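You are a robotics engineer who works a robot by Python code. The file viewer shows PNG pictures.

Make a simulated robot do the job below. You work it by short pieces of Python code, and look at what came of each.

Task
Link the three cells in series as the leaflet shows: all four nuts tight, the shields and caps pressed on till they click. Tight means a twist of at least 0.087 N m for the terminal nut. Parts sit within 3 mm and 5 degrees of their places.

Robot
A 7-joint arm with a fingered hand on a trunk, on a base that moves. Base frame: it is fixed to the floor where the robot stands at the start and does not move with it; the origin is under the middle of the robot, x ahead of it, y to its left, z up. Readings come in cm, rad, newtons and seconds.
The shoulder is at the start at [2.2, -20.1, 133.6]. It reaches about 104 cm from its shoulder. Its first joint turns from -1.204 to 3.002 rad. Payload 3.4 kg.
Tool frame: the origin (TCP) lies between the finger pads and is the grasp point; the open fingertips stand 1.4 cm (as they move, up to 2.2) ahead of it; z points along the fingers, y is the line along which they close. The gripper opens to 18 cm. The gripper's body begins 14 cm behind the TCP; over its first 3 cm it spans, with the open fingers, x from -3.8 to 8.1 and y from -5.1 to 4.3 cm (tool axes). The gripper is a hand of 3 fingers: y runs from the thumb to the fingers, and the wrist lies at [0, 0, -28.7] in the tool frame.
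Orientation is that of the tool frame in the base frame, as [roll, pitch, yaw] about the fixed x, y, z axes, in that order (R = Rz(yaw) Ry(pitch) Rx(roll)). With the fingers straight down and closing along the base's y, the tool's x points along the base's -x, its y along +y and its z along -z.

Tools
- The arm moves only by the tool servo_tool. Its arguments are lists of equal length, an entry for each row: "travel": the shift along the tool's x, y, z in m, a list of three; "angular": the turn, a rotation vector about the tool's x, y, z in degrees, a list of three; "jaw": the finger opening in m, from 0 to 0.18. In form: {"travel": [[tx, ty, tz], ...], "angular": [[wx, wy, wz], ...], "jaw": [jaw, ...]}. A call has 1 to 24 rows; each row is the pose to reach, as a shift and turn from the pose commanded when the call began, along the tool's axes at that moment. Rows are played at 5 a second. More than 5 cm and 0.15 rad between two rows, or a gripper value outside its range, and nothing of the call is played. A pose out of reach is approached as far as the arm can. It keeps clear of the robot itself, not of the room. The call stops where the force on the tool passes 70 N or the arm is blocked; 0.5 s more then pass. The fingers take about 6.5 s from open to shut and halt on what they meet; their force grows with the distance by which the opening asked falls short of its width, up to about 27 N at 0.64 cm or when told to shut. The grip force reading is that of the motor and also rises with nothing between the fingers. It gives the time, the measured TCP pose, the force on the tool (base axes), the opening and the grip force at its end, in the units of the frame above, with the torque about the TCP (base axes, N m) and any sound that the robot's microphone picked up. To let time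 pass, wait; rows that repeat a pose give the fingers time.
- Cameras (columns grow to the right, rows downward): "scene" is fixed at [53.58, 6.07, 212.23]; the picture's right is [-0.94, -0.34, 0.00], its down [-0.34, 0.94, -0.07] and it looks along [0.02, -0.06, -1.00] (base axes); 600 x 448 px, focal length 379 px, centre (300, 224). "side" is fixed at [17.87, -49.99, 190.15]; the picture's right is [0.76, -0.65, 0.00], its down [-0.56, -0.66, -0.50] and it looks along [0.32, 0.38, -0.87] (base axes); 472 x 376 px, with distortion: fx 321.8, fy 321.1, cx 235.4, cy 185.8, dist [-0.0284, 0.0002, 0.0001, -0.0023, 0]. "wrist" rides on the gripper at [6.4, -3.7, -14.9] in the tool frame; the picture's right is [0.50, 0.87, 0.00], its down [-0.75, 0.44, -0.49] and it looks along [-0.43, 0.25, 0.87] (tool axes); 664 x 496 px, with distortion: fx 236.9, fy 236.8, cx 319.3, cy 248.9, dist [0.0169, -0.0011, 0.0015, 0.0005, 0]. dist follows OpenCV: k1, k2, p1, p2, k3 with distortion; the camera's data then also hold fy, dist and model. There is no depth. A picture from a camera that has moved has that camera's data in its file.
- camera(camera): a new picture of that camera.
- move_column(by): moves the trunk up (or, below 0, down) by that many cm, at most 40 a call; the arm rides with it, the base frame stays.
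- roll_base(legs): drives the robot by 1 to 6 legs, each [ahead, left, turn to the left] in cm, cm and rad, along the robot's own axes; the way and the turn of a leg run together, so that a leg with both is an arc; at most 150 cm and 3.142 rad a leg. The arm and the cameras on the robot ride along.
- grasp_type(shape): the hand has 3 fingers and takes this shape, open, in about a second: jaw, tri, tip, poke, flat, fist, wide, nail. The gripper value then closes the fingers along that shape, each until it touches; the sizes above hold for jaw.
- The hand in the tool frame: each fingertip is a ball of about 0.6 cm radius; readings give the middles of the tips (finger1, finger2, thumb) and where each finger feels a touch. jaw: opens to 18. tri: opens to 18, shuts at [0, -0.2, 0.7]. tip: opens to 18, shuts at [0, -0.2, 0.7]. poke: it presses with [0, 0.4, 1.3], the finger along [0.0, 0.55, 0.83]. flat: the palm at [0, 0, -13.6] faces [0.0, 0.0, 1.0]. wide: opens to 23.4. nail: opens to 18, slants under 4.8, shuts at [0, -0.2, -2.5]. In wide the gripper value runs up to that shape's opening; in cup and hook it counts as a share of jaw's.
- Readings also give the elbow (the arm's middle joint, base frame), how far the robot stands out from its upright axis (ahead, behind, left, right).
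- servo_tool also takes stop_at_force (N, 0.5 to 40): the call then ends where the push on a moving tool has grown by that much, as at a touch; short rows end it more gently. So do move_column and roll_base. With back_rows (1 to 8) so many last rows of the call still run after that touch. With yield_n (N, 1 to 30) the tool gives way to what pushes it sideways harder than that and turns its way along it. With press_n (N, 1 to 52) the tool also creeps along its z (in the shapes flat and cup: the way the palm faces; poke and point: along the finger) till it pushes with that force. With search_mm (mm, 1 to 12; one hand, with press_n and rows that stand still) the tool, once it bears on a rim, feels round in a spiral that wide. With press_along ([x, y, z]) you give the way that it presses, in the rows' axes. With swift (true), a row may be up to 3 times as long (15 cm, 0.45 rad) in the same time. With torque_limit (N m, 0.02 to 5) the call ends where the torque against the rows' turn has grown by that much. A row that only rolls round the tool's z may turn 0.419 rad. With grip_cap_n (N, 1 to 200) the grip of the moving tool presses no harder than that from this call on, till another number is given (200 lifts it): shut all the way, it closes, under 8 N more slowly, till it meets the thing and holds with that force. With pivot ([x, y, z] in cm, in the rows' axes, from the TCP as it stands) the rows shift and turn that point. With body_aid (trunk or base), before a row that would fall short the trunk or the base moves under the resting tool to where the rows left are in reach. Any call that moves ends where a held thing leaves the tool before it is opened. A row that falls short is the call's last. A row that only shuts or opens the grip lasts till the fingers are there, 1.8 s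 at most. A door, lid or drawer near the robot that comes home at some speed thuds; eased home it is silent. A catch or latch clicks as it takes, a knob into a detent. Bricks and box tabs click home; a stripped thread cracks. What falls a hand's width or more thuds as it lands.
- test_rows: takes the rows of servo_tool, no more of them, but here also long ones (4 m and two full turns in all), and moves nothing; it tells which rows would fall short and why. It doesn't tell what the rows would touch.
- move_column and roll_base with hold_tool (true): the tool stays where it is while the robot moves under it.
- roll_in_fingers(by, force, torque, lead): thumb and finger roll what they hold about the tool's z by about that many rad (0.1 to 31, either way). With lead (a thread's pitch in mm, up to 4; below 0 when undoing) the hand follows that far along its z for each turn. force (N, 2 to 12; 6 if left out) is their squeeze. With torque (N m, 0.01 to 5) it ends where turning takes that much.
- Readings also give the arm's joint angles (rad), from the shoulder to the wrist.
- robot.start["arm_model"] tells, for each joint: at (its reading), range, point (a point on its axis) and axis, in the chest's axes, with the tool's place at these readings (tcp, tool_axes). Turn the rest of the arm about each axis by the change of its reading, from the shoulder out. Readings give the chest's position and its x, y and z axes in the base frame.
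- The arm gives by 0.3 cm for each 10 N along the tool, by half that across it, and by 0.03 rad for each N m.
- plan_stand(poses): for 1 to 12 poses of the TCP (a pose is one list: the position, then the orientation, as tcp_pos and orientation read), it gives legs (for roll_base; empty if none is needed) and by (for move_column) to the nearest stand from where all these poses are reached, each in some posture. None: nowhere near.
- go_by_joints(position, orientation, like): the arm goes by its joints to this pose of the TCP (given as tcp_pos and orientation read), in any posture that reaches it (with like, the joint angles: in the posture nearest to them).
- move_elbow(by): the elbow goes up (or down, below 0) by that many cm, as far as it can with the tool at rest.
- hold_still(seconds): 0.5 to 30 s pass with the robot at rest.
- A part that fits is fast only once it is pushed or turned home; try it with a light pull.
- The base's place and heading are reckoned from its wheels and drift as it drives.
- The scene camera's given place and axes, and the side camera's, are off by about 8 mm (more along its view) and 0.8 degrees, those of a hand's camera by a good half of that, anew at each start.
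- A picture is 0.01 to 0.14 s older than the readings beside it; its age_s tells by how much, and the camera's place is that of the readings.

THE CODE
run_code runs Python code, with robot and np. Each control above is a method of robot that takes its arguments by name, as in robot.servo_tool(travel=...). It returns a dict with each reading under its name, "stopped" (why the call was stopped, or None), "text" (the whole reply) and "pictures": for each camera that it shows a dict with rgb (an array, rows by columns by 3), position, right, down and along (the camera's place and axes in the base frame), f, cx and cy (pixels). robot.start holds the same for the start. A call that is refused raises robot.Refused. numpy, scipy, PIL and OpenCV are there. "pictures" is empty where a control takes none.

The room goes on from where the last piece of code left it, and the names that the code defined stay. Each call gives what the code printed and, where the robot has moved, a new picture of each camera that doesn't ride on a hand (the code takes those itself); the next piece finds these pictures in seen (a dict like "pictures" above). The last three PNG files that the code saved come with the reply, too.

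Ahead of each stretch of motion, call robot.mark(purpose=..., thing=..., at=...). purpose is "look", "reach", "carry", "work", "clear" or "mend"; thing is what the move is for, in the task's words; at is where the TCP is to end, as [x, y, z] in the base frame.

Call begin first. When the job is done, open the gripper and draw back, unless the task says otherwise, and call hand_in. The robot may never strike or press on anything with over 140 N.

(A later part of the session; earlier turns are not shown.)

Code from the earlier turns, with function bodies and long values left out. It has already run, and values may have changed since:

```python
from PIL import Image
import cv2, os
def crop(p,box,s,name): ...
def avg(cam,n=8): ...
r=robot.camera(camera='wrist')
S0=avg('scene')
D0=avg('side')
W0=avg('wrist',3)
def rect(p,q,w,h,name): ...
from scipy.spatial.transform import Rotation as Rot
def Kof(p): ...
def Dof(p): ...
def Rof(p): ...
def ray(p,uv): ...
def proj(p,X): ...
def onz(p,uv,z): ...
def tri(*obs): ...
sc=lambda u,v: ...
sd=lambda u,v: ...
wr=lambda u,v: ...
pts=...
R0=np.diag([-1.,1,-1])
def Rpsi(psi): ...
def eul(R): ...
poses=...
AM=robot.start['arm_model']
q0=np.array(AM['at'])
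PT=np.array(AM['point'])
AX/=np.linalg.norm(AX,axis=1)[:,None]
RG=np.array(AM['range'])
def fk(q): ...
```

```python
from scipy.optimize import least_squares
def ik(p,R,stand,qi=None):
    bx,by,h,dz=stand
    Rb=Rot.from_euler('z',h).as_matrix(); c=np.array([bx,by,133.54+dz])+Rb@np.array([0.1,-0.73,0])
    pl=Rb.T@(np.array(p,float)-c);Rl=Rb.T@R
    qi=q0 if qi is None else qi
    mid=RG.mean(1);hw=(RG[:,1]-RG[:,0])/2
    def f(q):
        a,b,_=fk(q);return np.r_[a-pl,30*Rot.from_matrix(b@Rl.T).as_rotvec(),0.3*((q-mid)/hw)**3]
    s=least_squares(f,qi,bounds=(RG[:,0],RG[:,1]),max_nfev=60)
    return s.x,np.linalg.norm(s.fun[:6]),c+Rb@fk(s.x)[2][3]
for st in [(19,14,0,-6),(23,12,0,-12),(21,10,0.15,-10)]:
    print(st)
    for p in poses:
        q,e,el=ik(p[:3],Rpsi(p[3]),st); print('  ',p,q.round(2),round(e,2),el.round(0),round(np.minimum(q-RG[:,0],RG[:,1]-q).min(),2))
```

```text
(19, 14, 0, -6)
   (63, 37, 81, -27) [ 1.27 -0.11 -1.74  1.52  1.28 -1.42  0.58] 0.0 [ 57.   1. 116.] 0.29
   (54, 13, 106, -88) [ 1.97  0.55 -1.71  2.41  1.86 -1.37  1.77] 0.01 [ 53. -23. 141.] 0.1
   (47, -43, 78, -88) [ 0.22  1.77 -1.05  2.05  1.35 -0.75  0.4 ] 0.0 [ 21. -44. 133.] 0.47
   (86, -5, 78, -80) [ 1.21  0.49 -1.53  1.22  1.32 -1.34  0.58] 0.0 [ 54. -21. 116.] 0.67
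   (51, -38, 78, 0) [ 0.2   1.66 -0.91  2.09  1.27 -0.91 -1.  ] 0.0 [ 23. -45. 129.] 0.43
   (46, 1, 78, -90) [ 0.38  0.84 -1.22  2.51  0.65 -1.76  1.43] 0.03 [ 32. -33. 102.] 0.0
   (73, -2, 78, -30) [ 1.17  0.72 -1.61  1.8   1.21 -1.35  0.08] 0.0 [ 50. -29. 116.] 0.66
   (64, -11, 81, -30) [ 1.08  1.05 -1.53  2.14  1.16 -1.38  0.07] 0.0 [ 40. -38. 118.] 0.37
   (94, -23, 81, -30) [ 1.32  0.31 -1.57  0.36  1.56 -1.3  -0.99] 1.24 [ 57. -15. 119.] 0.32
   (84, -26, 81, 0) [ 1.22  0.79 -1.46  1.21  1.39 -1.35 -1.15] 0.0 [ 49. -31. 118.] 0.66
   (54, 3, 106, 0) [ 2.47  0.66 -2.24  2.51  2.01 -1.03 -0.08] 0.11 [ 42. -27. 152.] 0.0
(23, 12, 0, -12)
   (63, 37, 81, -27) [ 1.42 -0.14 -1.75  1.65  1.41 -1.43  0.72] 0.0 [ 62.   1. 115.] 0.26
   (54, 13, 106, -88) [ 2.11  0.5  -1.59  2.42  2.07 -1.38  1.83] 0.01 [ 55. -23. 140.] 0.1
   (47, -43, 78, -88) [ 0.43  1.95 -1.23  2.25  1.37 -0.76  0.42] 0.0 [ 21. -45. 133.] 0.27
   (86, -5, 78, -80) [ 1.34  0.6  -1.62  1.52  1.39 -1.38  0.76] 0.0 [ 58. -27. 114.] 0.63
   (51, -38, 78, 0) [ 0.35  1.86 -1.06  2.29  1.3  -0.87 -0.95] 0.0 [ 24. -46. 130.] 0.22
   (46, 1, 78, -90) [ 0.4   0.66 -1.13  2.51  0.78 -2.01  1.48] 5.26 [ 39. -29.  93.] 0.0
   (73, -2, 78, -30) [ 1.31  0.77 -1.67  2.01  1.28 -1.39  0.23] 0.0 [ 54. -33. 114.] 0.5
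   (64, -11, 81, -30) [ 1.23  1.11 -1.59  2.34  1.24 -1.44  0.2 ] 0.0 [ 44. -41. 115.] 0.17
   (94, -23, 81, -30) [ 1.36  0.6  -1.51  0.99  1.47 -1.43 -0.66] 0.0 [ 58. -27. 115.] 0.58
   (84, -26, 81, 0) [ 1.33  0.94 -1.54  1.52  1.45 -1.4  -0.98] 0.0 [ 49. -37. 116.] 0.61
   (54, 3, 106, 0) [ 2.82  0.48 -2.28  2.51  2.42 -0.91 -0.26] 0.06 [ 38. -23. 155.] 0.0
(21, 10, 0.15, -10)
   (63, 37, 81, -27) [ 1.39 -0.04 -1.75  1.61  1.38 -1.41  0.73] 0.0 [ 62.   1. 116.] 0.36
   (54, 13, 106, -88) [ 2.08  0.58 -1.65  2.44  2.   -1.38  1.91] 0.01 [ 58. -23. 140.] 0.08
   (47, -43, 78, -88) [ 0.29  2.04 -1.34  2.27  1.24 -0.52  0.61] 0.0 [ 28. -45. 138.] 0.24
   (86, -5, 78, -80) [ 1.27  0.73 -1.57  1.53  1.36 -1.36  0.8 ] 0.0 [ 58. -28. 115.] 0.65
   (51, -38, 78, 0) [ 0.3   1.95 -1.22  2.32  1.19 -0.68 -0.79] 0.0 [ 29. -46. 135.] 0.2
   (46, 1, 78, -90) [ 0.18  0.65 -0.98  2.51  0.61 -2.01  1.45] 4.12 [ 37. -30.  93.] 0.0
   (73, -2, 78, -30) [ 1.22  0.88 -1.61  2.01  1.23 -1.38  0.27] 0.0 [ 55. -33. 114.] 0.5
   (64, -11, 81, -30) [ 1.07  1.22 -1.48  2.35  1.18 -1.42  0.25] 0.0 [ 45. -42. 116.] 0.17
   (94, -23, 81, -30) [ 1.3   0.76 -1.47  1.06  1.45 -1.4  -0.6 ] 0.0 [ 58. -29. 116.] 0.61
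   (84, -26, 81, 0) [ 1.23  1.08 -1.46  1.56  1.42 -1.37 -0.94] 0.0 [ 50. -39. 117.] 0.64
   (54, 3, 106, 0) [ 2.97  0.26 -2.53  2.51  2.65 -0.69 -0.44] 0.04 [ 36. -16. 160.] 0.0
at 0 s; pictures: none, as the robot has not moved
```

```python
from scipy.spatial.transform import Slerp
from scipy.interpolate import PchipInterpolator
last=robot.start
def cur():
    return np.array(last['tcp_pos'],float),Rot.from_euler('xyz',last['orientation']).as_matrix()
def psi_of(R): return np.degrees(np.arctan2(-R[0,1],R[1,1]))
def show(r,full=False):
    global last
    if 'tcp_pos' in r: last=r
    if full: print(r['text']); return r
    skip=('trunk travel','robot x','stands out','chest','elbow','shape')
    print(' | '.join(l for l in r['text'].split('\n') if not l.startswith(skip)))
    return r
JAW=0.18
def rows_to(ps,R=None,jaw=None,step=4.0,astep=0.13,n=None,ease=True):
    p0,Rc=cur(); ps=np.atleast_2d(np.array(ps,float)); R=Rc if R is None else R
    W=np.vstack([p0,ps]); d=np.r_[0,np.cumsum(np.linalg.norm(np.diff(W,axis=0),axis=1)+1e-6)]
    f=PchipInterpolator(d/d[-1],W); u=np.linspace(0,1,400); L=np.r_[0,np.cumsum(np.linalg.norm(np.diff(f(u),axis=0),axis=1)+1e-9)]
    rv=Rot.from_matrix(Rc.T@R).as_rotvec()
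    m=max(L[-1]/step,np.linalg.norm(rv)/astep)
    if n is None: n=int(np.ceil(m))+(2 if (ease and m>1.5) else 0)
    n=max(n,1); v=np.ones(n)
    if ease and n>=4: v[0]=v[-1]=0.33; v[1]=v[-2]=0.67
    s=np.cumsum(v)/v.sum()
    P=f(np.interp(s*L[-1],L,u)); j=JAW if jaw is None else jaw
    return dict(travel=((P-p0)@Rc/100).tolist(),angular=np.degrees(np.outer(s,rv)).tolist(),jaw=[j]*n)
def go(ps,R=None,jaw=None,step=4.0,astep=0.13,n=None,ease=True,full=False,**kw):
    global JAW
    rw=rows_to(ps,R,jaw,step,astep,n,ease)
    r=robot.servo_tool(**rw,**kw); JAW=rw['jaw'][-1]
    return show(r,full)
WP={}
def wp(name,n=3,save='w.png',s=2):
    p=avg('wrist',n); p['tcp'],p['Rt']=cur(); p['tips']=np.array(last['fingertips']); p['q']=last['joint angles']; WP[name]=p
    if save: crop(p,(0,0,664,496),s,save)
    return p
W0['tcp'],W0['Rt']=cur();W0['tips']=np.array(last['fingertips']);WP['w0']=W0
robot.mark(purpose='reach',thing='cover plate',at=[63,37,92])
show(robot.roll_base(legs=[[17,17,0]]),True)
wp('w1',save='a.png')
print(robot.test_rows(**rows_to([57,4,109],Rpsi(-15),0.09))['text'])
```

```text
time: 2.4
tcp_pos: [54.14, -39.59, 113.63]
orientation: [-3.14, -0.002, -3.138]
ft_force: [-0.1, 0.4, 0.3]
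torque: [0.0, 0.02, 0.0]
gripper_width: 17.99
grasp_force: 0.1
shape: jaw
fingertips: [[8.3, 4.85, 0.69], [-8.31, 4.82, 0.7], [0.02, -9.64, 0.7]]
joint angles: [1.124, 1.698, -0.909, 2.007, 1.707, -1.742, -1.232]
elbow: [18.05, -41.3, 136.16]
trunk travel left (down, up): [-44.2, 10.1]
robot x, y, heading: [17.08, 17.6, -0.002]
stands out: [46.5, 29.0, 27.1, 67.4]
chest position: [17.34, 16.72, 133.59]
chest axes: [[1.0, 0.0004, -0.007], [-0.0004, 1.0, 0.0063], [0.007, -0.0063, 1.0]]
every row is in reach
fingertips at the last pose, as now bent (base frame): [[50.3, 10.9, 108.5], [66.4, 6.6, 108.5], [54.6, -5.1, 108.5]]
at 2 s; pictures: scene, side, a.png
```

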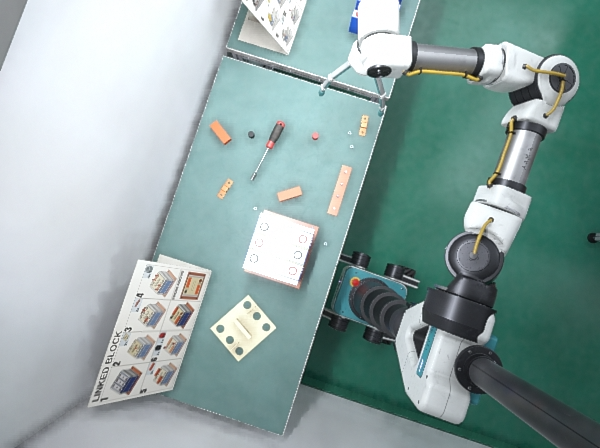

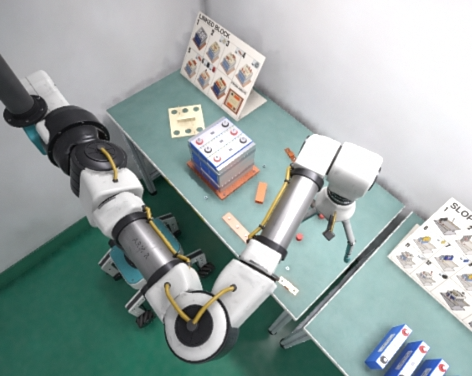

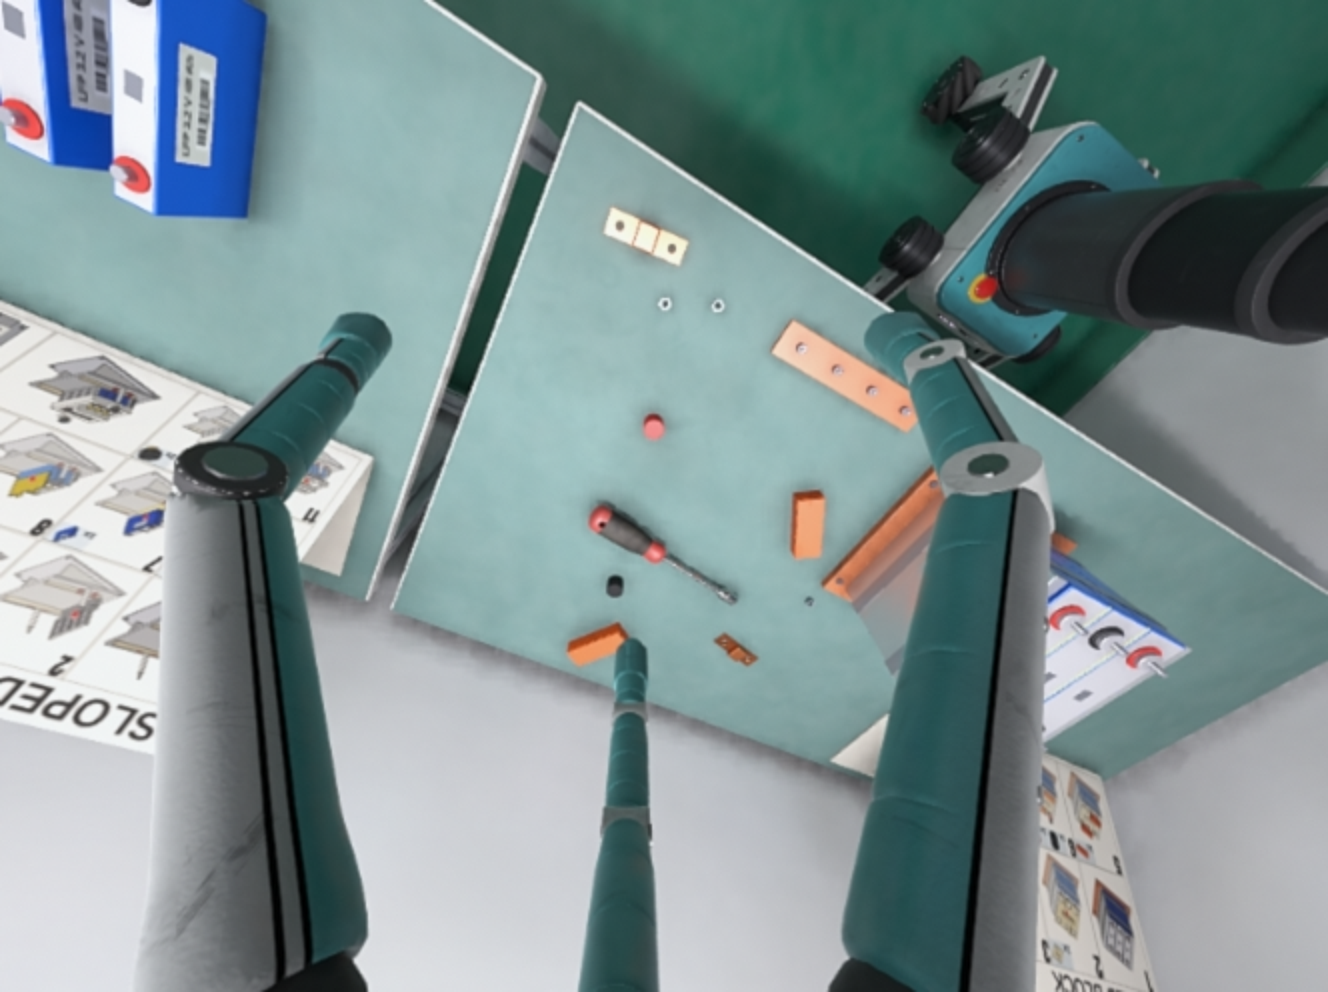

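```python
r=go([58,1,107],Rpsi(-14),0.11); print(r['pictures'].keys())
wp('w2',save='a.png')
r=go([60,16,105],Rpsi(-20),0.075)
wp('w3',save='b.png')
r=go([[61.8,30,101.5],[62.8,36.5,92]],Rpsi(-27),0.045)
wp('w4',save='c.png')
```

```text
time: 6.1 | tcp_pos: [58.16, 1.11, 107.15] | orientation: [3.141, -0.004, 2.895] | ft_force: [-0.1, -0.1, -0.2] | torque: [0.0, 0.02, 0.01] | gripper_width: 10.95 | grasp_force: 0.0 | fingertips: [[5.38, 3.03, 0.63], [-5.27, 3.12, 0.68], [0.02, -6.12, 0.74]] | joint angles: [1.293, 0.922, -1.176, 2.407, 1.581, -1.81, 0.129] | joints allow a turn about the tool's z of: [2.793, -2.967]
dict_keys([])
time: 7.8 | tcp_pos: [60.0, 15.92, 105.2] | orientation: [-3.14, 0.009, 2.79] | ft_force: [-0.1, -0.4, 0.1] | torque: [0.0, 0.0, 0.01] | gripper_width: 7.41 | grasp_force: 0.0 | fingertips: [[3.7, 2.19, 0.67], [-3.76, 2.26, 0.63], [0.0, -4.42, 0.72]] | joint angles: [1.424, 0.534, -1.4, 2.231, 1.513, -1.733, 0.463] | joints allow a turn about the tool's z of: [2.443, -3.316]
time: 10.1 | tcp_pos: [62.7, 36.74, 92.01] | orientation: [3.138, -0.005, 2.676] | ft_force: [0.3, 0.2, 0.8] | torque: [0.02, 0.0, 0.0] | gripper_width: 4.54 | grasp_force: 0.0 | fingertips: [[2.51, 1.43, 0.64], [-2.41, 1.36, 0.73], [0.0, -2.91, 0.72]] | joint angles: [1.279, 0.003, -1.606, 1.655, 1.271, -1.557, 0.553] | joints allow a turn about the tool's z of: [2.793, -3.491]
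at 10 s; pictures: scene, side, a.png, b.png, c.png
```

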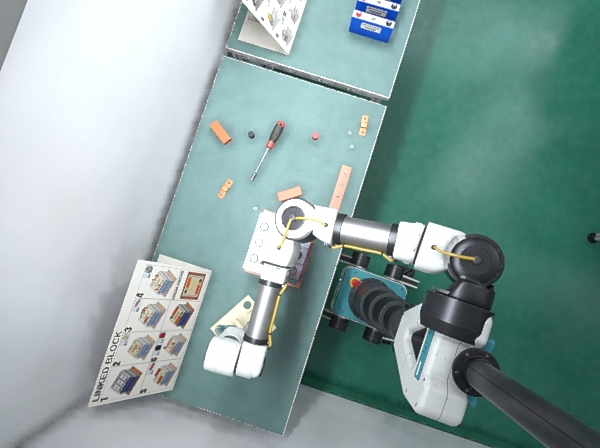

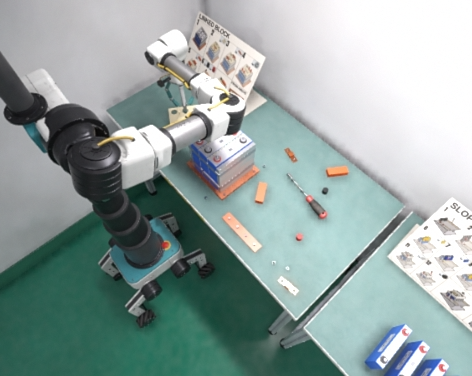

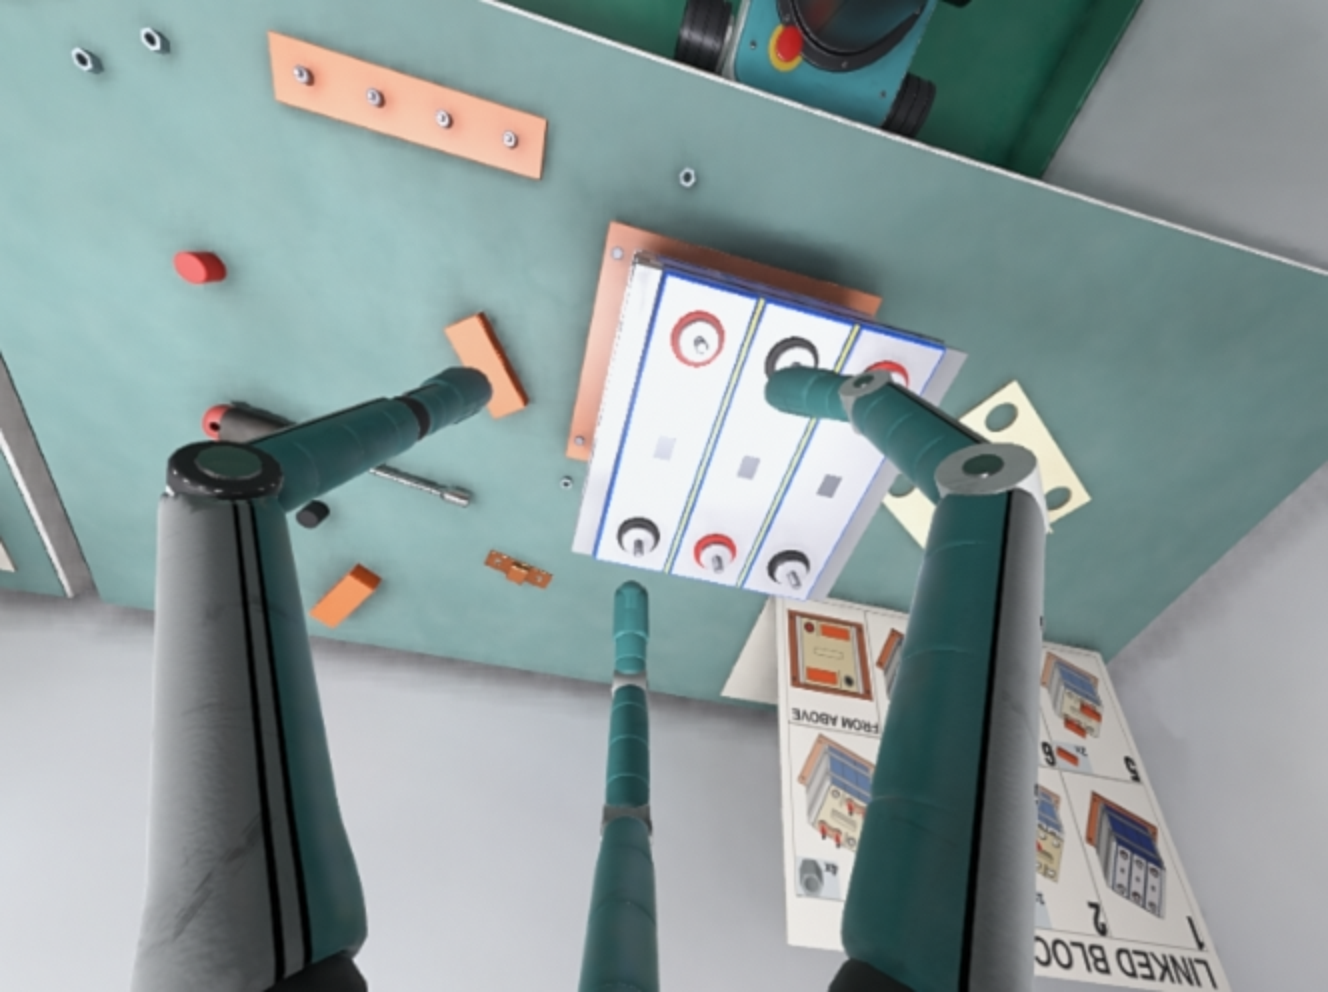

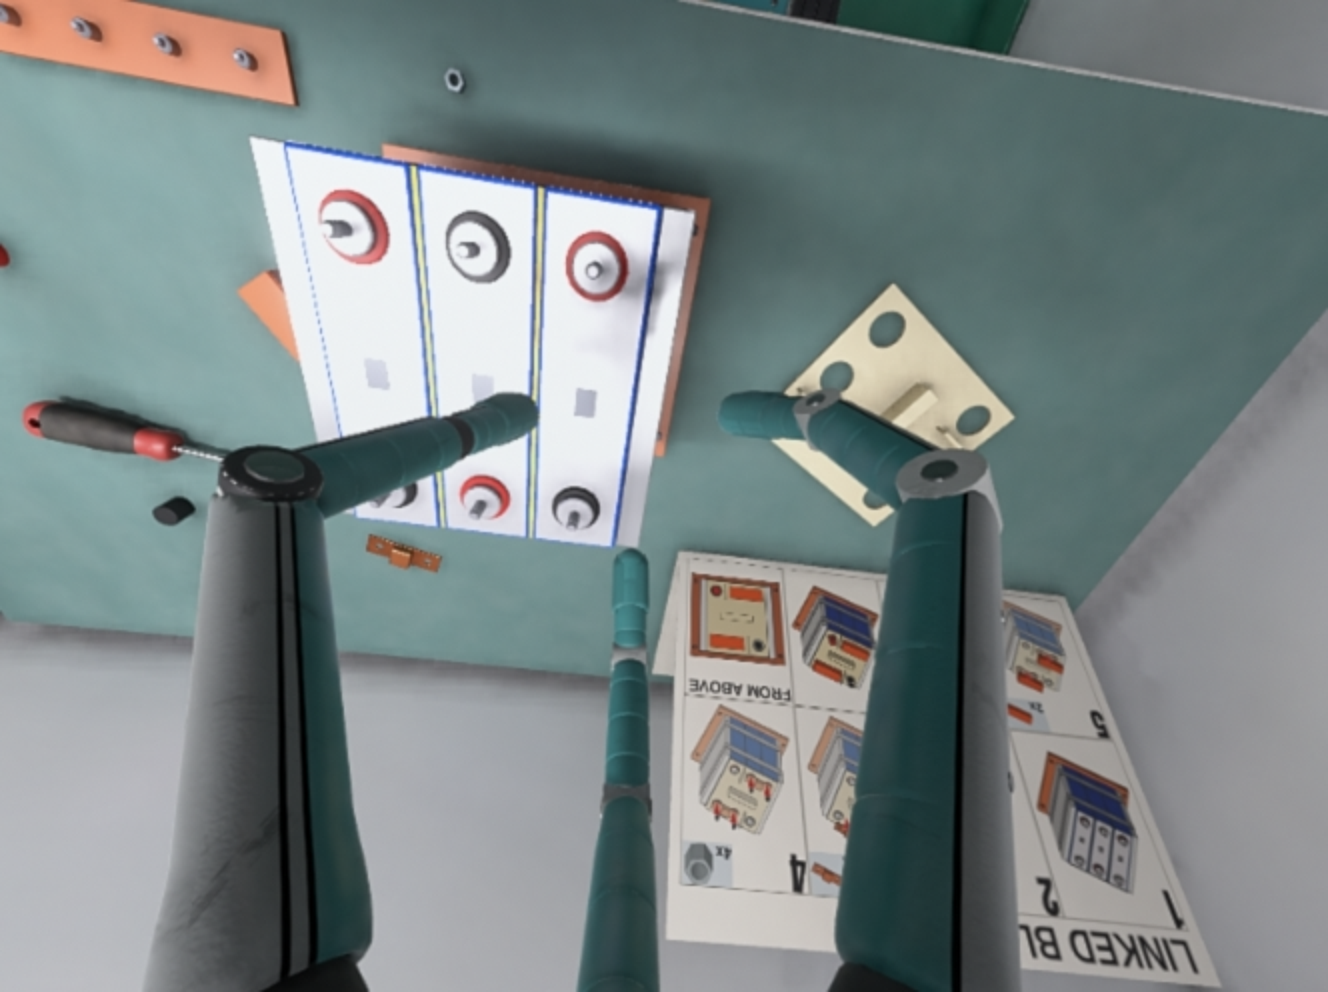

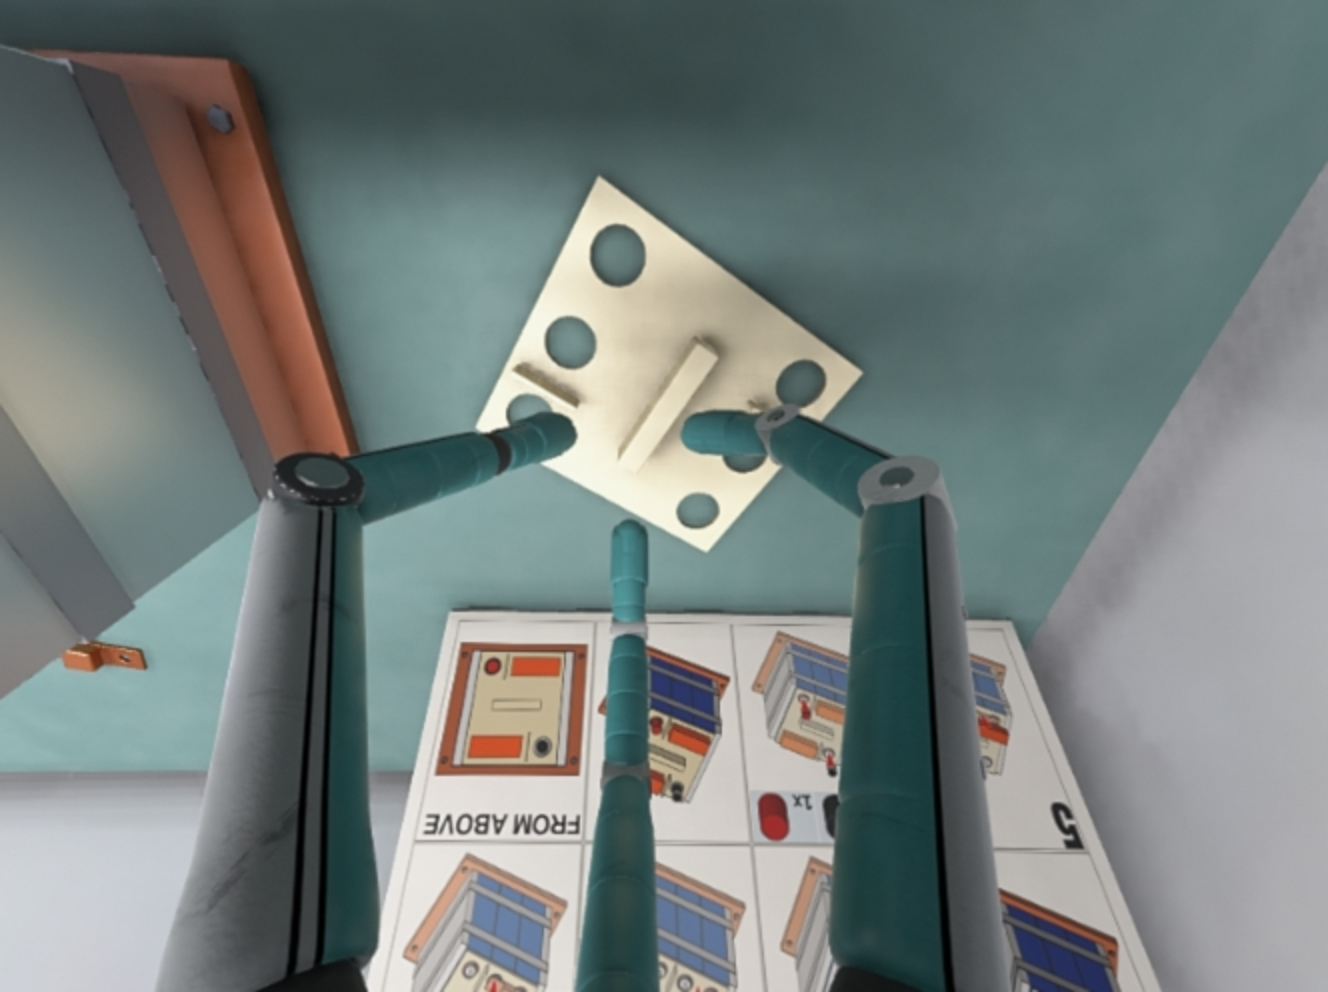

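```python
for k,p in WP.items():
    print(k,(p['position']-p['tcp'])@p['Rt'],Rot.from_matrix(p['Rt'].T@Rof(p)).as_rotvec().round(4).tolist())
    a,b,_=fk(np.array(p['q'])); C=np.array(last['chest axes']).T
    print('   ',C@a+last['chest position']-p['tcp'], Rot.from_matrix(C@b@R0.T).as_euler('xyz'), Rot.from_matrix(p['Rt']@R0.T).as_euler('xyz'))
print(last['text'])
def zoom(p,box,s,name,marks=None,grid=10):
    from PIL import ImageDraw
    im=Image.fromarray(p['rgb']).crop(box); im=im.resize((int(im.width*s),int(im.height*s)),Image.BICUBIC); d=ImageDraw.Draw(im)
    if marks is not None:
        for u,v in np.atleast_2d(marks):
            x,y=(u+0.5-box[0])*s,(v+0.5-box[1])*s; d.ellipse([x-1.5,y-1.5,x+1.5,y+1.5],fill=(0,255,0))
    if name: im.save(name)
    return im
zoom(WP['w3'],(130,70,350,290),5,'a.png');zoom(WP['w2'],(280,110,500,330),5,'b.png');zoom(WP['w4'],(225,70,445,290),5,'c.png')
```

```text
w0 [  6.486  -3.724 -15.001] [-0.467, -0.2688, 1.0243]
Traceback (most recent call last):
  File "code8", line 4, in <module>
    a,b,_=fk(np.array(p['q'])); C=np.array(last['chest axes']).T
                      ~^^^^^
KeyError: 'q'
at 10 s; pictures: none, as the robot has not moved
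```

```python
W0['q']=robot.start['joint angles']
for k,p in WP.items():
    print(k,(p['position']-p['tcp'])@p['Rt'],Rot.from_matrix(p['Rt'].T@Rof(p)).as_rotvec().round(4).tolist())
    a,b,_=fk(np.array(p['q'])); C=np.array(last['chest axes']).T
    print('   ',C@a+last['chest position']-p['tcp'], Rot.from_matrix(C@b@R0.T).as_euler('xyz'), Rot.from_matrix(p['Rt']@R0.T).as_euler('xyz'))
print(last['text'])
def zoom(p,box,s,name,marks=None,grid=10):
    from PIL import ImageDraw
    im=Image.fromarray(p['rgb']).crop(box); im=im.resize((int(im.width*s),int(im.height*s)),Image.BICUBIC); d=ImageDraw.Draw(im)
    if marks is not None:
        for u,v in np.atleast_2d(marks):
            x,y=(u+0.5-box[0])*s,(v+0.5-box[1])*s; d.ellipse([x-1.5,y-1.5,x+1.5,y+1.5],fill=(0,255,0))
    if name: im.save(name)
    return im
zoom(WP['w3'],(130,70,350,290),5,'a.png');zoom(WP['w2'],(280,110,500,330),5,'b.png');zoom(WP['w4'],(225,70,445,290),5,'c.png')
```

```text
w0 [  6.486  -3.724 -15.001] [-0.467, -0.2688, 1.0243]
    [17.075 18.667  0.659] [-0.012  0.002  0.002] [-0.002  0.002  0.002]
w1 [  6.403  -3.611 -14.931] [-0.468, -0.2684, 1.0267]
    [0.163 1.191 0.677] [-0.011  0.003  0.   ] [-0.002  0.002  0.004]
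w2 [  6.379  -3.727 -14.867] [-0.4682, -0.2687, 1.0249]
    [-0.063  0.931  0.086] [-0.008  0.002 -0.247] [ 0.001  0.004 -0.247]
w3 [  6.462  -3.615 -15.003] [-0.465, -0.2678, 1.0226]
    [-0.038  0.825  0.178] [-0.009 -0.013 -0.353] [-0.002 -0.009 -0.352]
w4 [  6.355  -3.841 -14.892] [-0.4657, -0.2674, 1.0232]
    [-0.069  0.461 -0.03 ] [-0.002  0.001 -0.465] [ 0.004  0.005 -0.466]
time: 10.1
tcp_pos: [62.7, 36.74, 92.01]
orientation: [3.138, -0.005, 2.676]
ft_force: [0.3, 0.2, 0.8]
torque: [0.02, 0.0, 0.0]
gripper_width: 4.54
grasp_force: 0.0
shape: jaw
fingertips: [[2.51, 1.43, 0.64], [-2.41, 1.36, 0.73], [0.0, -2.91, 0.72]]
joint angles: [1.279, 0.003, -1.606, 1.655, 1.271, -1.557, 0.553]
elbow: [55.87, 0.43, 121.9]
joints allow a turn about the tool's z of: [2.793, -3.491]
trunk travel left (down, up): [-44.2, 10.1]
robot x, y, heading: [17.09, 17.55, -0.002]
stands out: [53.3, 28.7, 27.1, 27.1]
chest position: [17.57, 17.21, 133.53]
chest axes: [[1.0, 0.0004, -0.0089], [-0.0003, 1.0, 0.0013], [0.0089, -0.0013, 1.0]]
at 10 s; pictures: a.png, b.png, c.png
```

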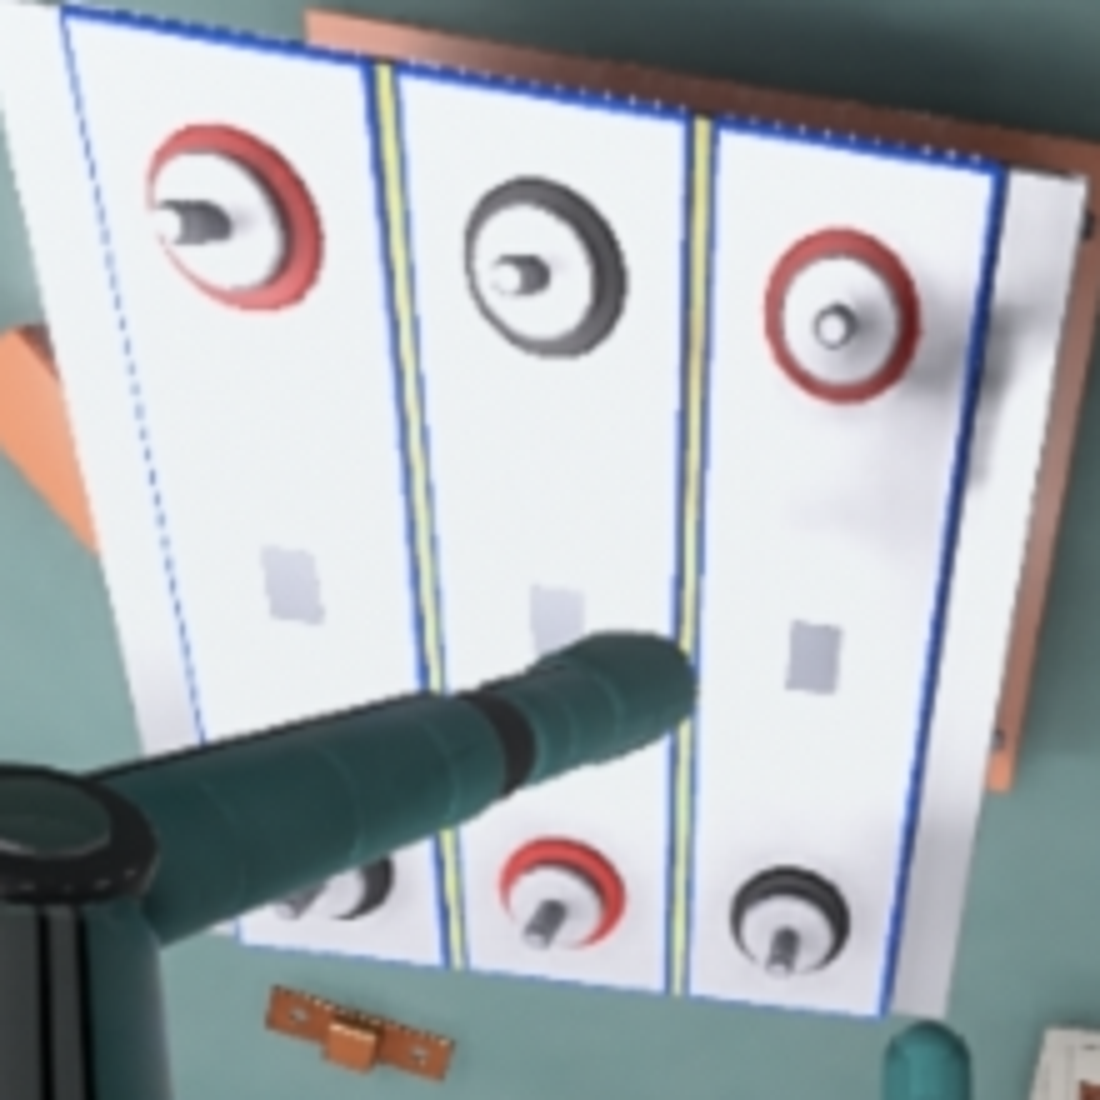

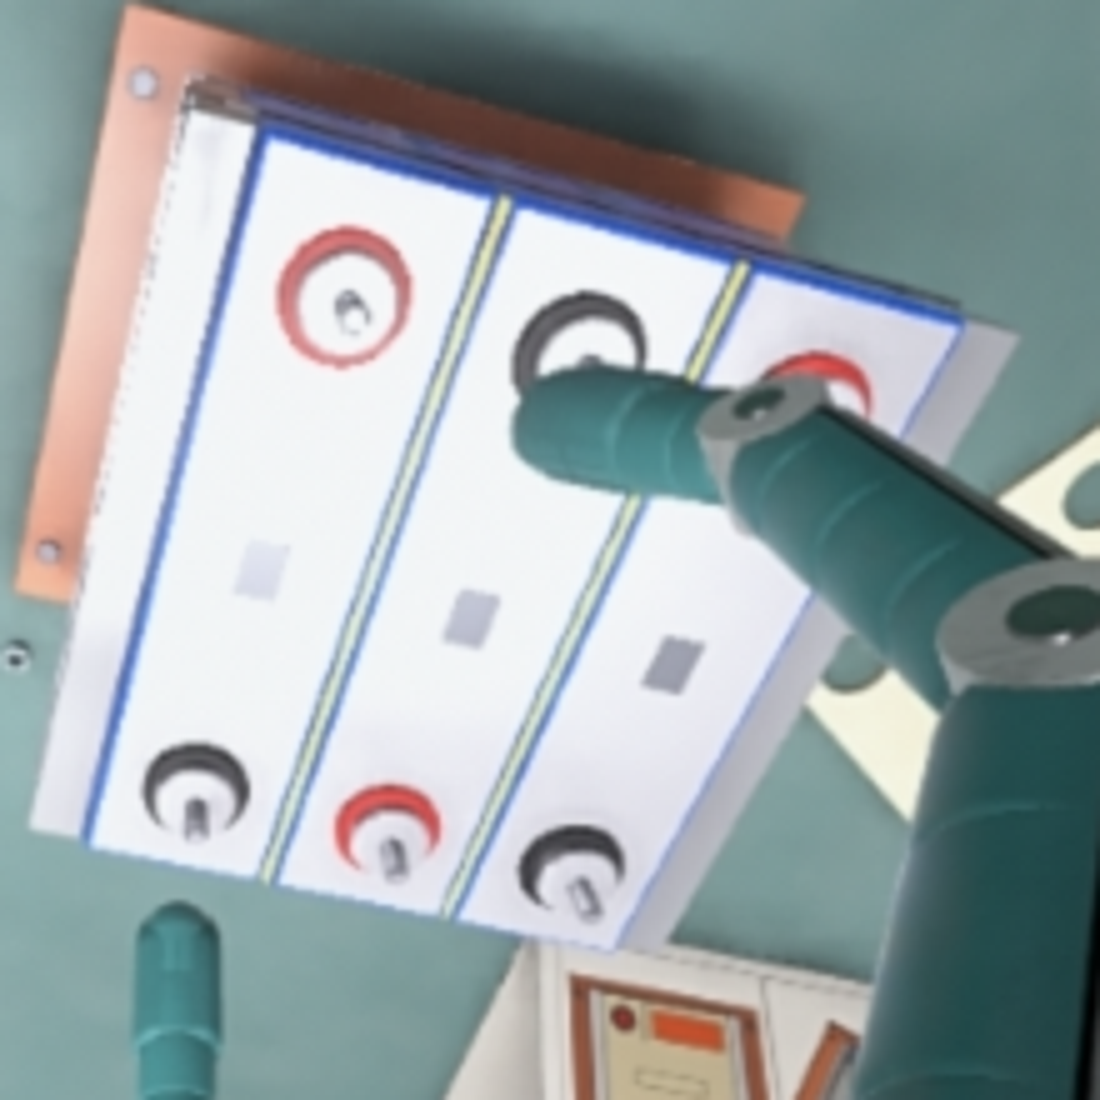

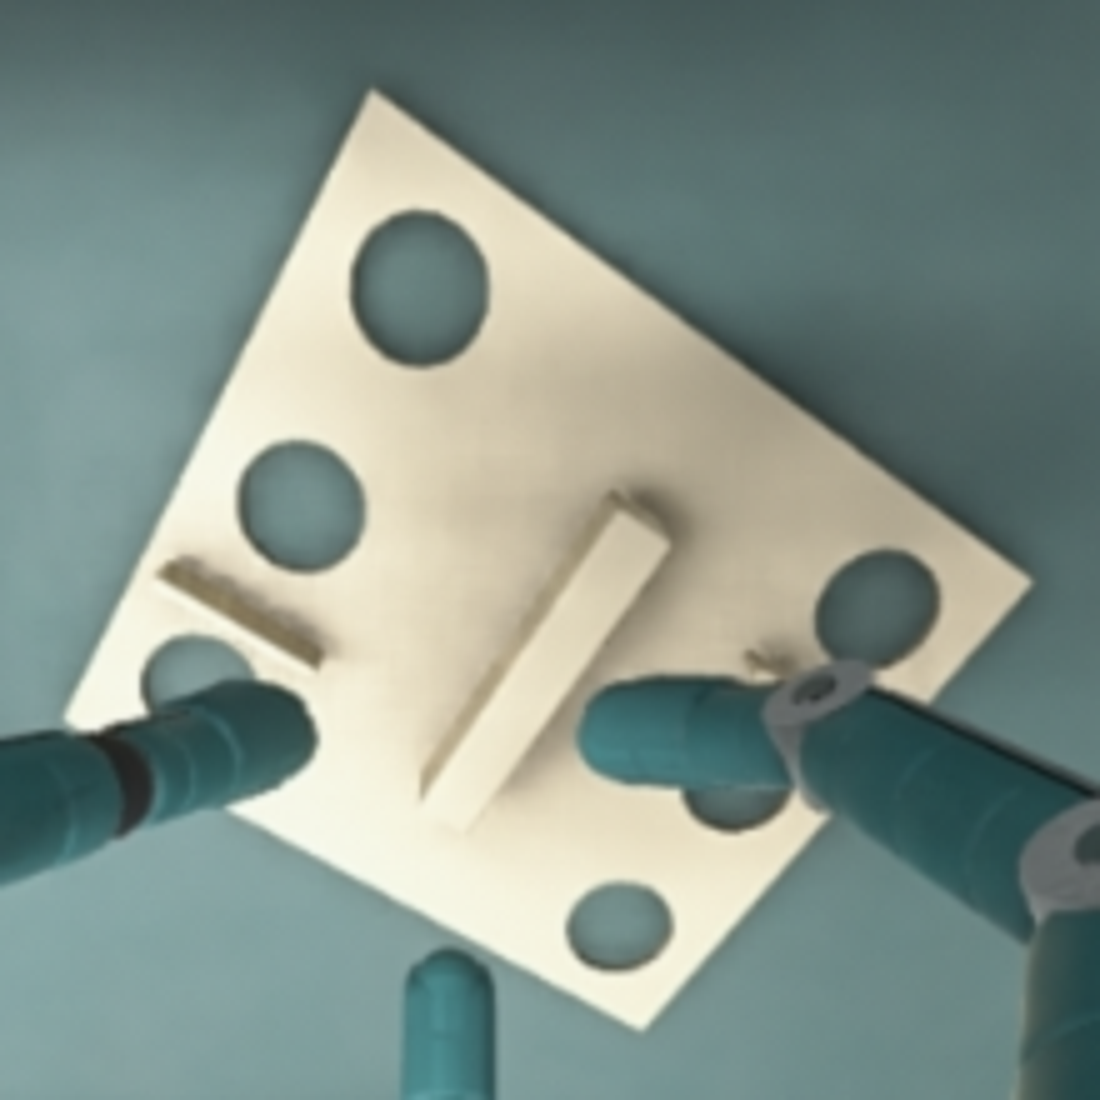

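```python
from PIL import ImageDraw
def zoom(p,box,s,name,marks=None,col=(0,255,0),rad=1.5):
    box=[int(round(b)) for b in box]
    im=Image.fromarray(p['rgb']).crop(box); im=im.resize((int(im.width*s),int(im.height*s)),Image.BICUBIC); d=ImageDraw.Draw(im)
    if marks is not None:
        for u,v in np.atleast_2d(marks):
            x,y=(u-box[0])*s,(v-box[1])*s; d.ellipse([x-rad,y-rad,x+rad,y+rad],fill=col)
    if name: im.save(name)
    return im
CO=np.array([6.41,-3.70,-14.935]); CR=Rot.from_rotvec([-0.4668,-0.2682,1.0243]).as_matrix()
def toolpose(p):
    Rt=Rof(p)@CR.T; return np.array(p['position'])-Rt@CO,Rt
HE=np.zeros(6)
def cam(p,he=None,dp=None):
    if isinstance(p,str): p=WP[p]
    he=HE if he is None else he
    t,Rt=toolpose(p)
    if dp is not None: t=t+dp[:3]; Rt=Rot.from_rotvec(dp[3:]).as_matrix()@Rt
    Rc=Rt@CR@Rot.from_rotvec(he[3:]).as_matrix(); q=dict(p)
    q.update(position=t+Rt@(CO+he[:3]),right=Rc[:,0],down=Rc[:,1],along=Rc[:,2],T=t,RT=Rt); return q
OB={}
def add(v,box,s,d):
    for k,(x,y) in d.items(): OB.setdefault(k,{})[v]=(box[0]+x/s,box[1]+y/s)
add('w3',(130,70),5,dict(bNR=(305,10),wNR=(66,20),y1n=(384,64),y2n=(703,118),y1f=(459,968),y2f=(677,995),wNL=(995,173),wFL=(880,1015),vR=(293,585),vL=(814,657),sNR=(165,224),sFM=(538,934),sFL=(780,961),l2a=(298,1015),l2b=(419,1054)))
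add('w2',(280,110),5,dict(bNR=(128,4),bNL=(805,195),bFR=(14,590),wNR=(268,136),y1n=(505,196),y2n=(743,262),y1f=(267,881),y2f=(449,915),wNL=(958,324),wFL=(615,948),vR=(262,570),vL=(673,665),sNR=(353,321),sFM=(397,872),sFL=(591,911),nD=(16,658)))
add('w1',(0,0),2,dict(nA=(665,303),nB=(717,305),g1=(802,349),g2=(838,370),g3=(873,391),g4=(906,411),nD=(809,601),red=(654,428),bFR=(823,584)))
add('w2',(0,0),2,dict(nA=(82,58),nB=(151,38),g1=(301,74),g2=(374,97),g3=(444,119),g4=(511,140),nC=(687,177),p3=(1017,380),p2=(1091,500),h6=(1002,416),red=(191,267),l2a=(499,562),l2b=(539,577)))
add('w3',(0,0),2,dict(g2=(83,27),g3=(163,43),g4=(242,59),nC=(454,79),p3=(894,284),p2=(1015,417),p1=(875,526),h6=(887,329),h3=(973,420),bNL=(710,198)))
add('w4',(225,70),5,dict(p3=(372,88),p2=(1033,581),p1=(642,1031),h6=(420,289),h3=(878,610)))
add('w4',(0,0),2,dict(bNL=(229,59),l2b=(126,658)))
TIP=[('w4',2,(225+272/5,70+733/5)),('w4',0,(225+624/5,70+733/5)),('w4',1,(225+449/5,70+990/5))]
def BA(verbose=True,wt=1.0):
    global HE,PX
    ks=[k for k in OB if len(OB[k])>1]; vs=sorted({v for k in ks for v in OB[k]}|{t[0] for t in TIP})
    X0=np.array([tri(*[(cam(v),uv) for v,uv in OB[k].items()])[0] for k in ks])
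    idx={v:[i for i,k in enumerate(ks) if v in OB[k]] for v in vs}; U={v:np.array([OB[ks[i]][v] for i in idx[v]]) for v in vs}
    def f(x):
        he=x[:6];X=x[6:].reshape(-1,3);res=[he[:3]/0.4,he[3:]/0.008];cs={v:cam(v,he) for v in vs}
        for v in vs:
            if idx[v]: res.append(((proj(cs[v],X[idx[v]])-U[v])/0.4).ravel())
        for v,i,uv in TIP:
            c=cs[v]; res.append(wt*(proj(c,c['T']+c['RT']@c['tips'][i])[0]-uv)/1.0)
        return np.concatenate(res)
    s=least_squares(f,np.r_[HE,X0.ravel()],loss='soft_l1'); HE=s.x[:6];PX=dict(zip(ks,s.x[6:].reshape(-1,3)))
    sd_=np.sqrt(np.diag(np.linalg.inv(s.jac.T@s.jac)))[:6]
    print('HE',HE.round(4).tolist(),'sd',sd_.round(4).tolist(),'rms',np.sqrt(np.mean(s.fun**2)),'tips',s.fun[-2*len(TIP):])
    if verbose:
        for k in ks: print(k,PX[k],[round(float(np.linalg.norm(proj(cam(v),PX[k])[0]-uv)),1) for v,uv in OB[k].items()])
BA()
```

```text
HE [0.4855, 0.1144, 0.2535, -0.009, -0.0015, -0.0007] sd [0.1422, 0.0926, 0.2881, 0.0035, 0.0017, 0.0022] rms 1.0081008969578342 tips [-1.065  0.27   0.697  0.596 -0.02  -1.049]
bNR [50.954 -2.651 80.862] [0.3, 0.4]
wNR [52.225  1.161 97.203] [0.0, 0.0]
y1n [51.942  5.882 97.108] [0.4, 0.7]
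y2n [51.774 10.875 97.104] [0.5, 1.0]
y1f [69.173  6.485 97.199] [0.2, 0.2]
y2f [68.956 11.492 97.274] [0.2, 0.2]
wNL [51.7   15.644 97.089] [0.5, 0.9]
wFL [68.744 16.231 97.269] [0.2, 0.2]
vR [60.644  3.684 97.3  ] [0.3, 0.4]
vL [60.337 13.682 97.274] [0.4, 0.6]
sNR [54.565  3.431 99.378] [0.4, 0.6]
sFM [66.595  8.85  99.119] [0.3, 0.3]
sFL [66.422 13.864 99.087] [0.4, 0.6]
l2a [85.655 -6.675 79.999] [0.3, 0.3]
l2b [87.011 -2.032 79.694] [0.4, 0.4, 0.1]
bNL [50.142 19.517 80.584] [1.1, 0.8, 0.0]
bFR [70.642 -2.149 80.873] [0.5, 1.9]
nD [73.853 -1.506 80.247] [0.4, 0.9]
nA [ 51.674 -37.714  80.216] [0.6, 0.3]
nB [ 49.368 -33.342  80.162] [0.6, 0.3]
g1 [ 48.549 -23.99   80.887] [0.8, 0.4]
g2 [ 48.38  -19.507  80.836] [0.9, 0.7, 0.1]
g3 [ 48.275 -14.967  80.995] [1.2, 0.6, 0.2]
g4 [ 48.168 -10.487  81.013] [1.2, 0.6, 0.2]
red [ 62.614 -32.396  81.46 ] [0.7, 0.4]
nC [46.738  1.923 80.261] [0.8, 0.5]
p3 [53.053 34.589 80.274] [0.6, 0.3, 0.1]
p2 [61.319 49.472 80.193] [1.3, 0.7, 0.1]
h6 [56.274 35.587 80.102] [0.4, 0.5, 0.1]
p1 [73.902 42.289 80.53 ] [0.1, 0.0]
h3 [62.122 46.14  80.264] [0.1, 0.1]
at 10 s; pictures: none, as the robot has not moved
```

```python
c=cam('w4'); z4=lambda x,y:(225+x/5,70+y/5)
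for z in (80.0,80.3):
    C=np.array([onz(c,z4(*u),z) for u in [(372,88),(1033,581),(642,1031),(63,718)]]); print(z,C.mean(0),np.linalg.norm(np.roll(C,-1,0)-C,axis=1),[np.degrees(np.arctan2(d[1],d[0])).round(1) for d in np.roll(C,-1,0)-C])
for z in (81.2,81.6,82,82.4):
    C=np.array([onz(c,z4(*u),z) for u in [(620,508),(670,543),(467,833),(420,800)]]); print(z,C.mean(0),np.linalg.norm(np.roll(C,-1,0)-C,axis=1))
print(tri((c,z4(670,543)),(cam('w3'),(938/2,397/2))),tri((c,z4(620,508)),(cam('w3'),(928/2,386/2))))
zoom(WP['w3'],(400,130,520,250),8,'a.png')
Image.fromarray(WP['w3']['rgb'][::-1,::-1]).crop((664-450,496-450,664-330,496-270)).resize((840,1260),Image.LANCZOS).save('b.png')
```

```text
80.0 [63.633 38.489 80.   ] [17.149 14.767 17.177 14.703] [np.float64(60.9), np.float64(-29.0), np.float64(-119.3), np.float64(150.9)]
80.3 [63.535 38.465 80.3  ] [16.956 14.601 16.983 14.537] [np.float64(60.9), np.float64(-29.0), np.float64(-119.3), np.float64(150.9)]
81.2 [63.88  38.547 81.2  ] [1.319 8.104 1.417 7.976]
81.6 [63.74  38.513 81.6  ] [1.298 7.977 1.395 7.851]
82 [63.6   38.479 82.   ] [1.277 7.85  1.372 7.725]
82.4 [63.46  38.446 82.4  ] [1.257 7.722 1.35  7.6  ]
(array([60.382, 40.89 , 82.174]), [0.09, 0.09]) (array([59.757, 39.822, 81.948]), [0.13, 0.13])
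at 10 s; pictures: a.png, b.png
```

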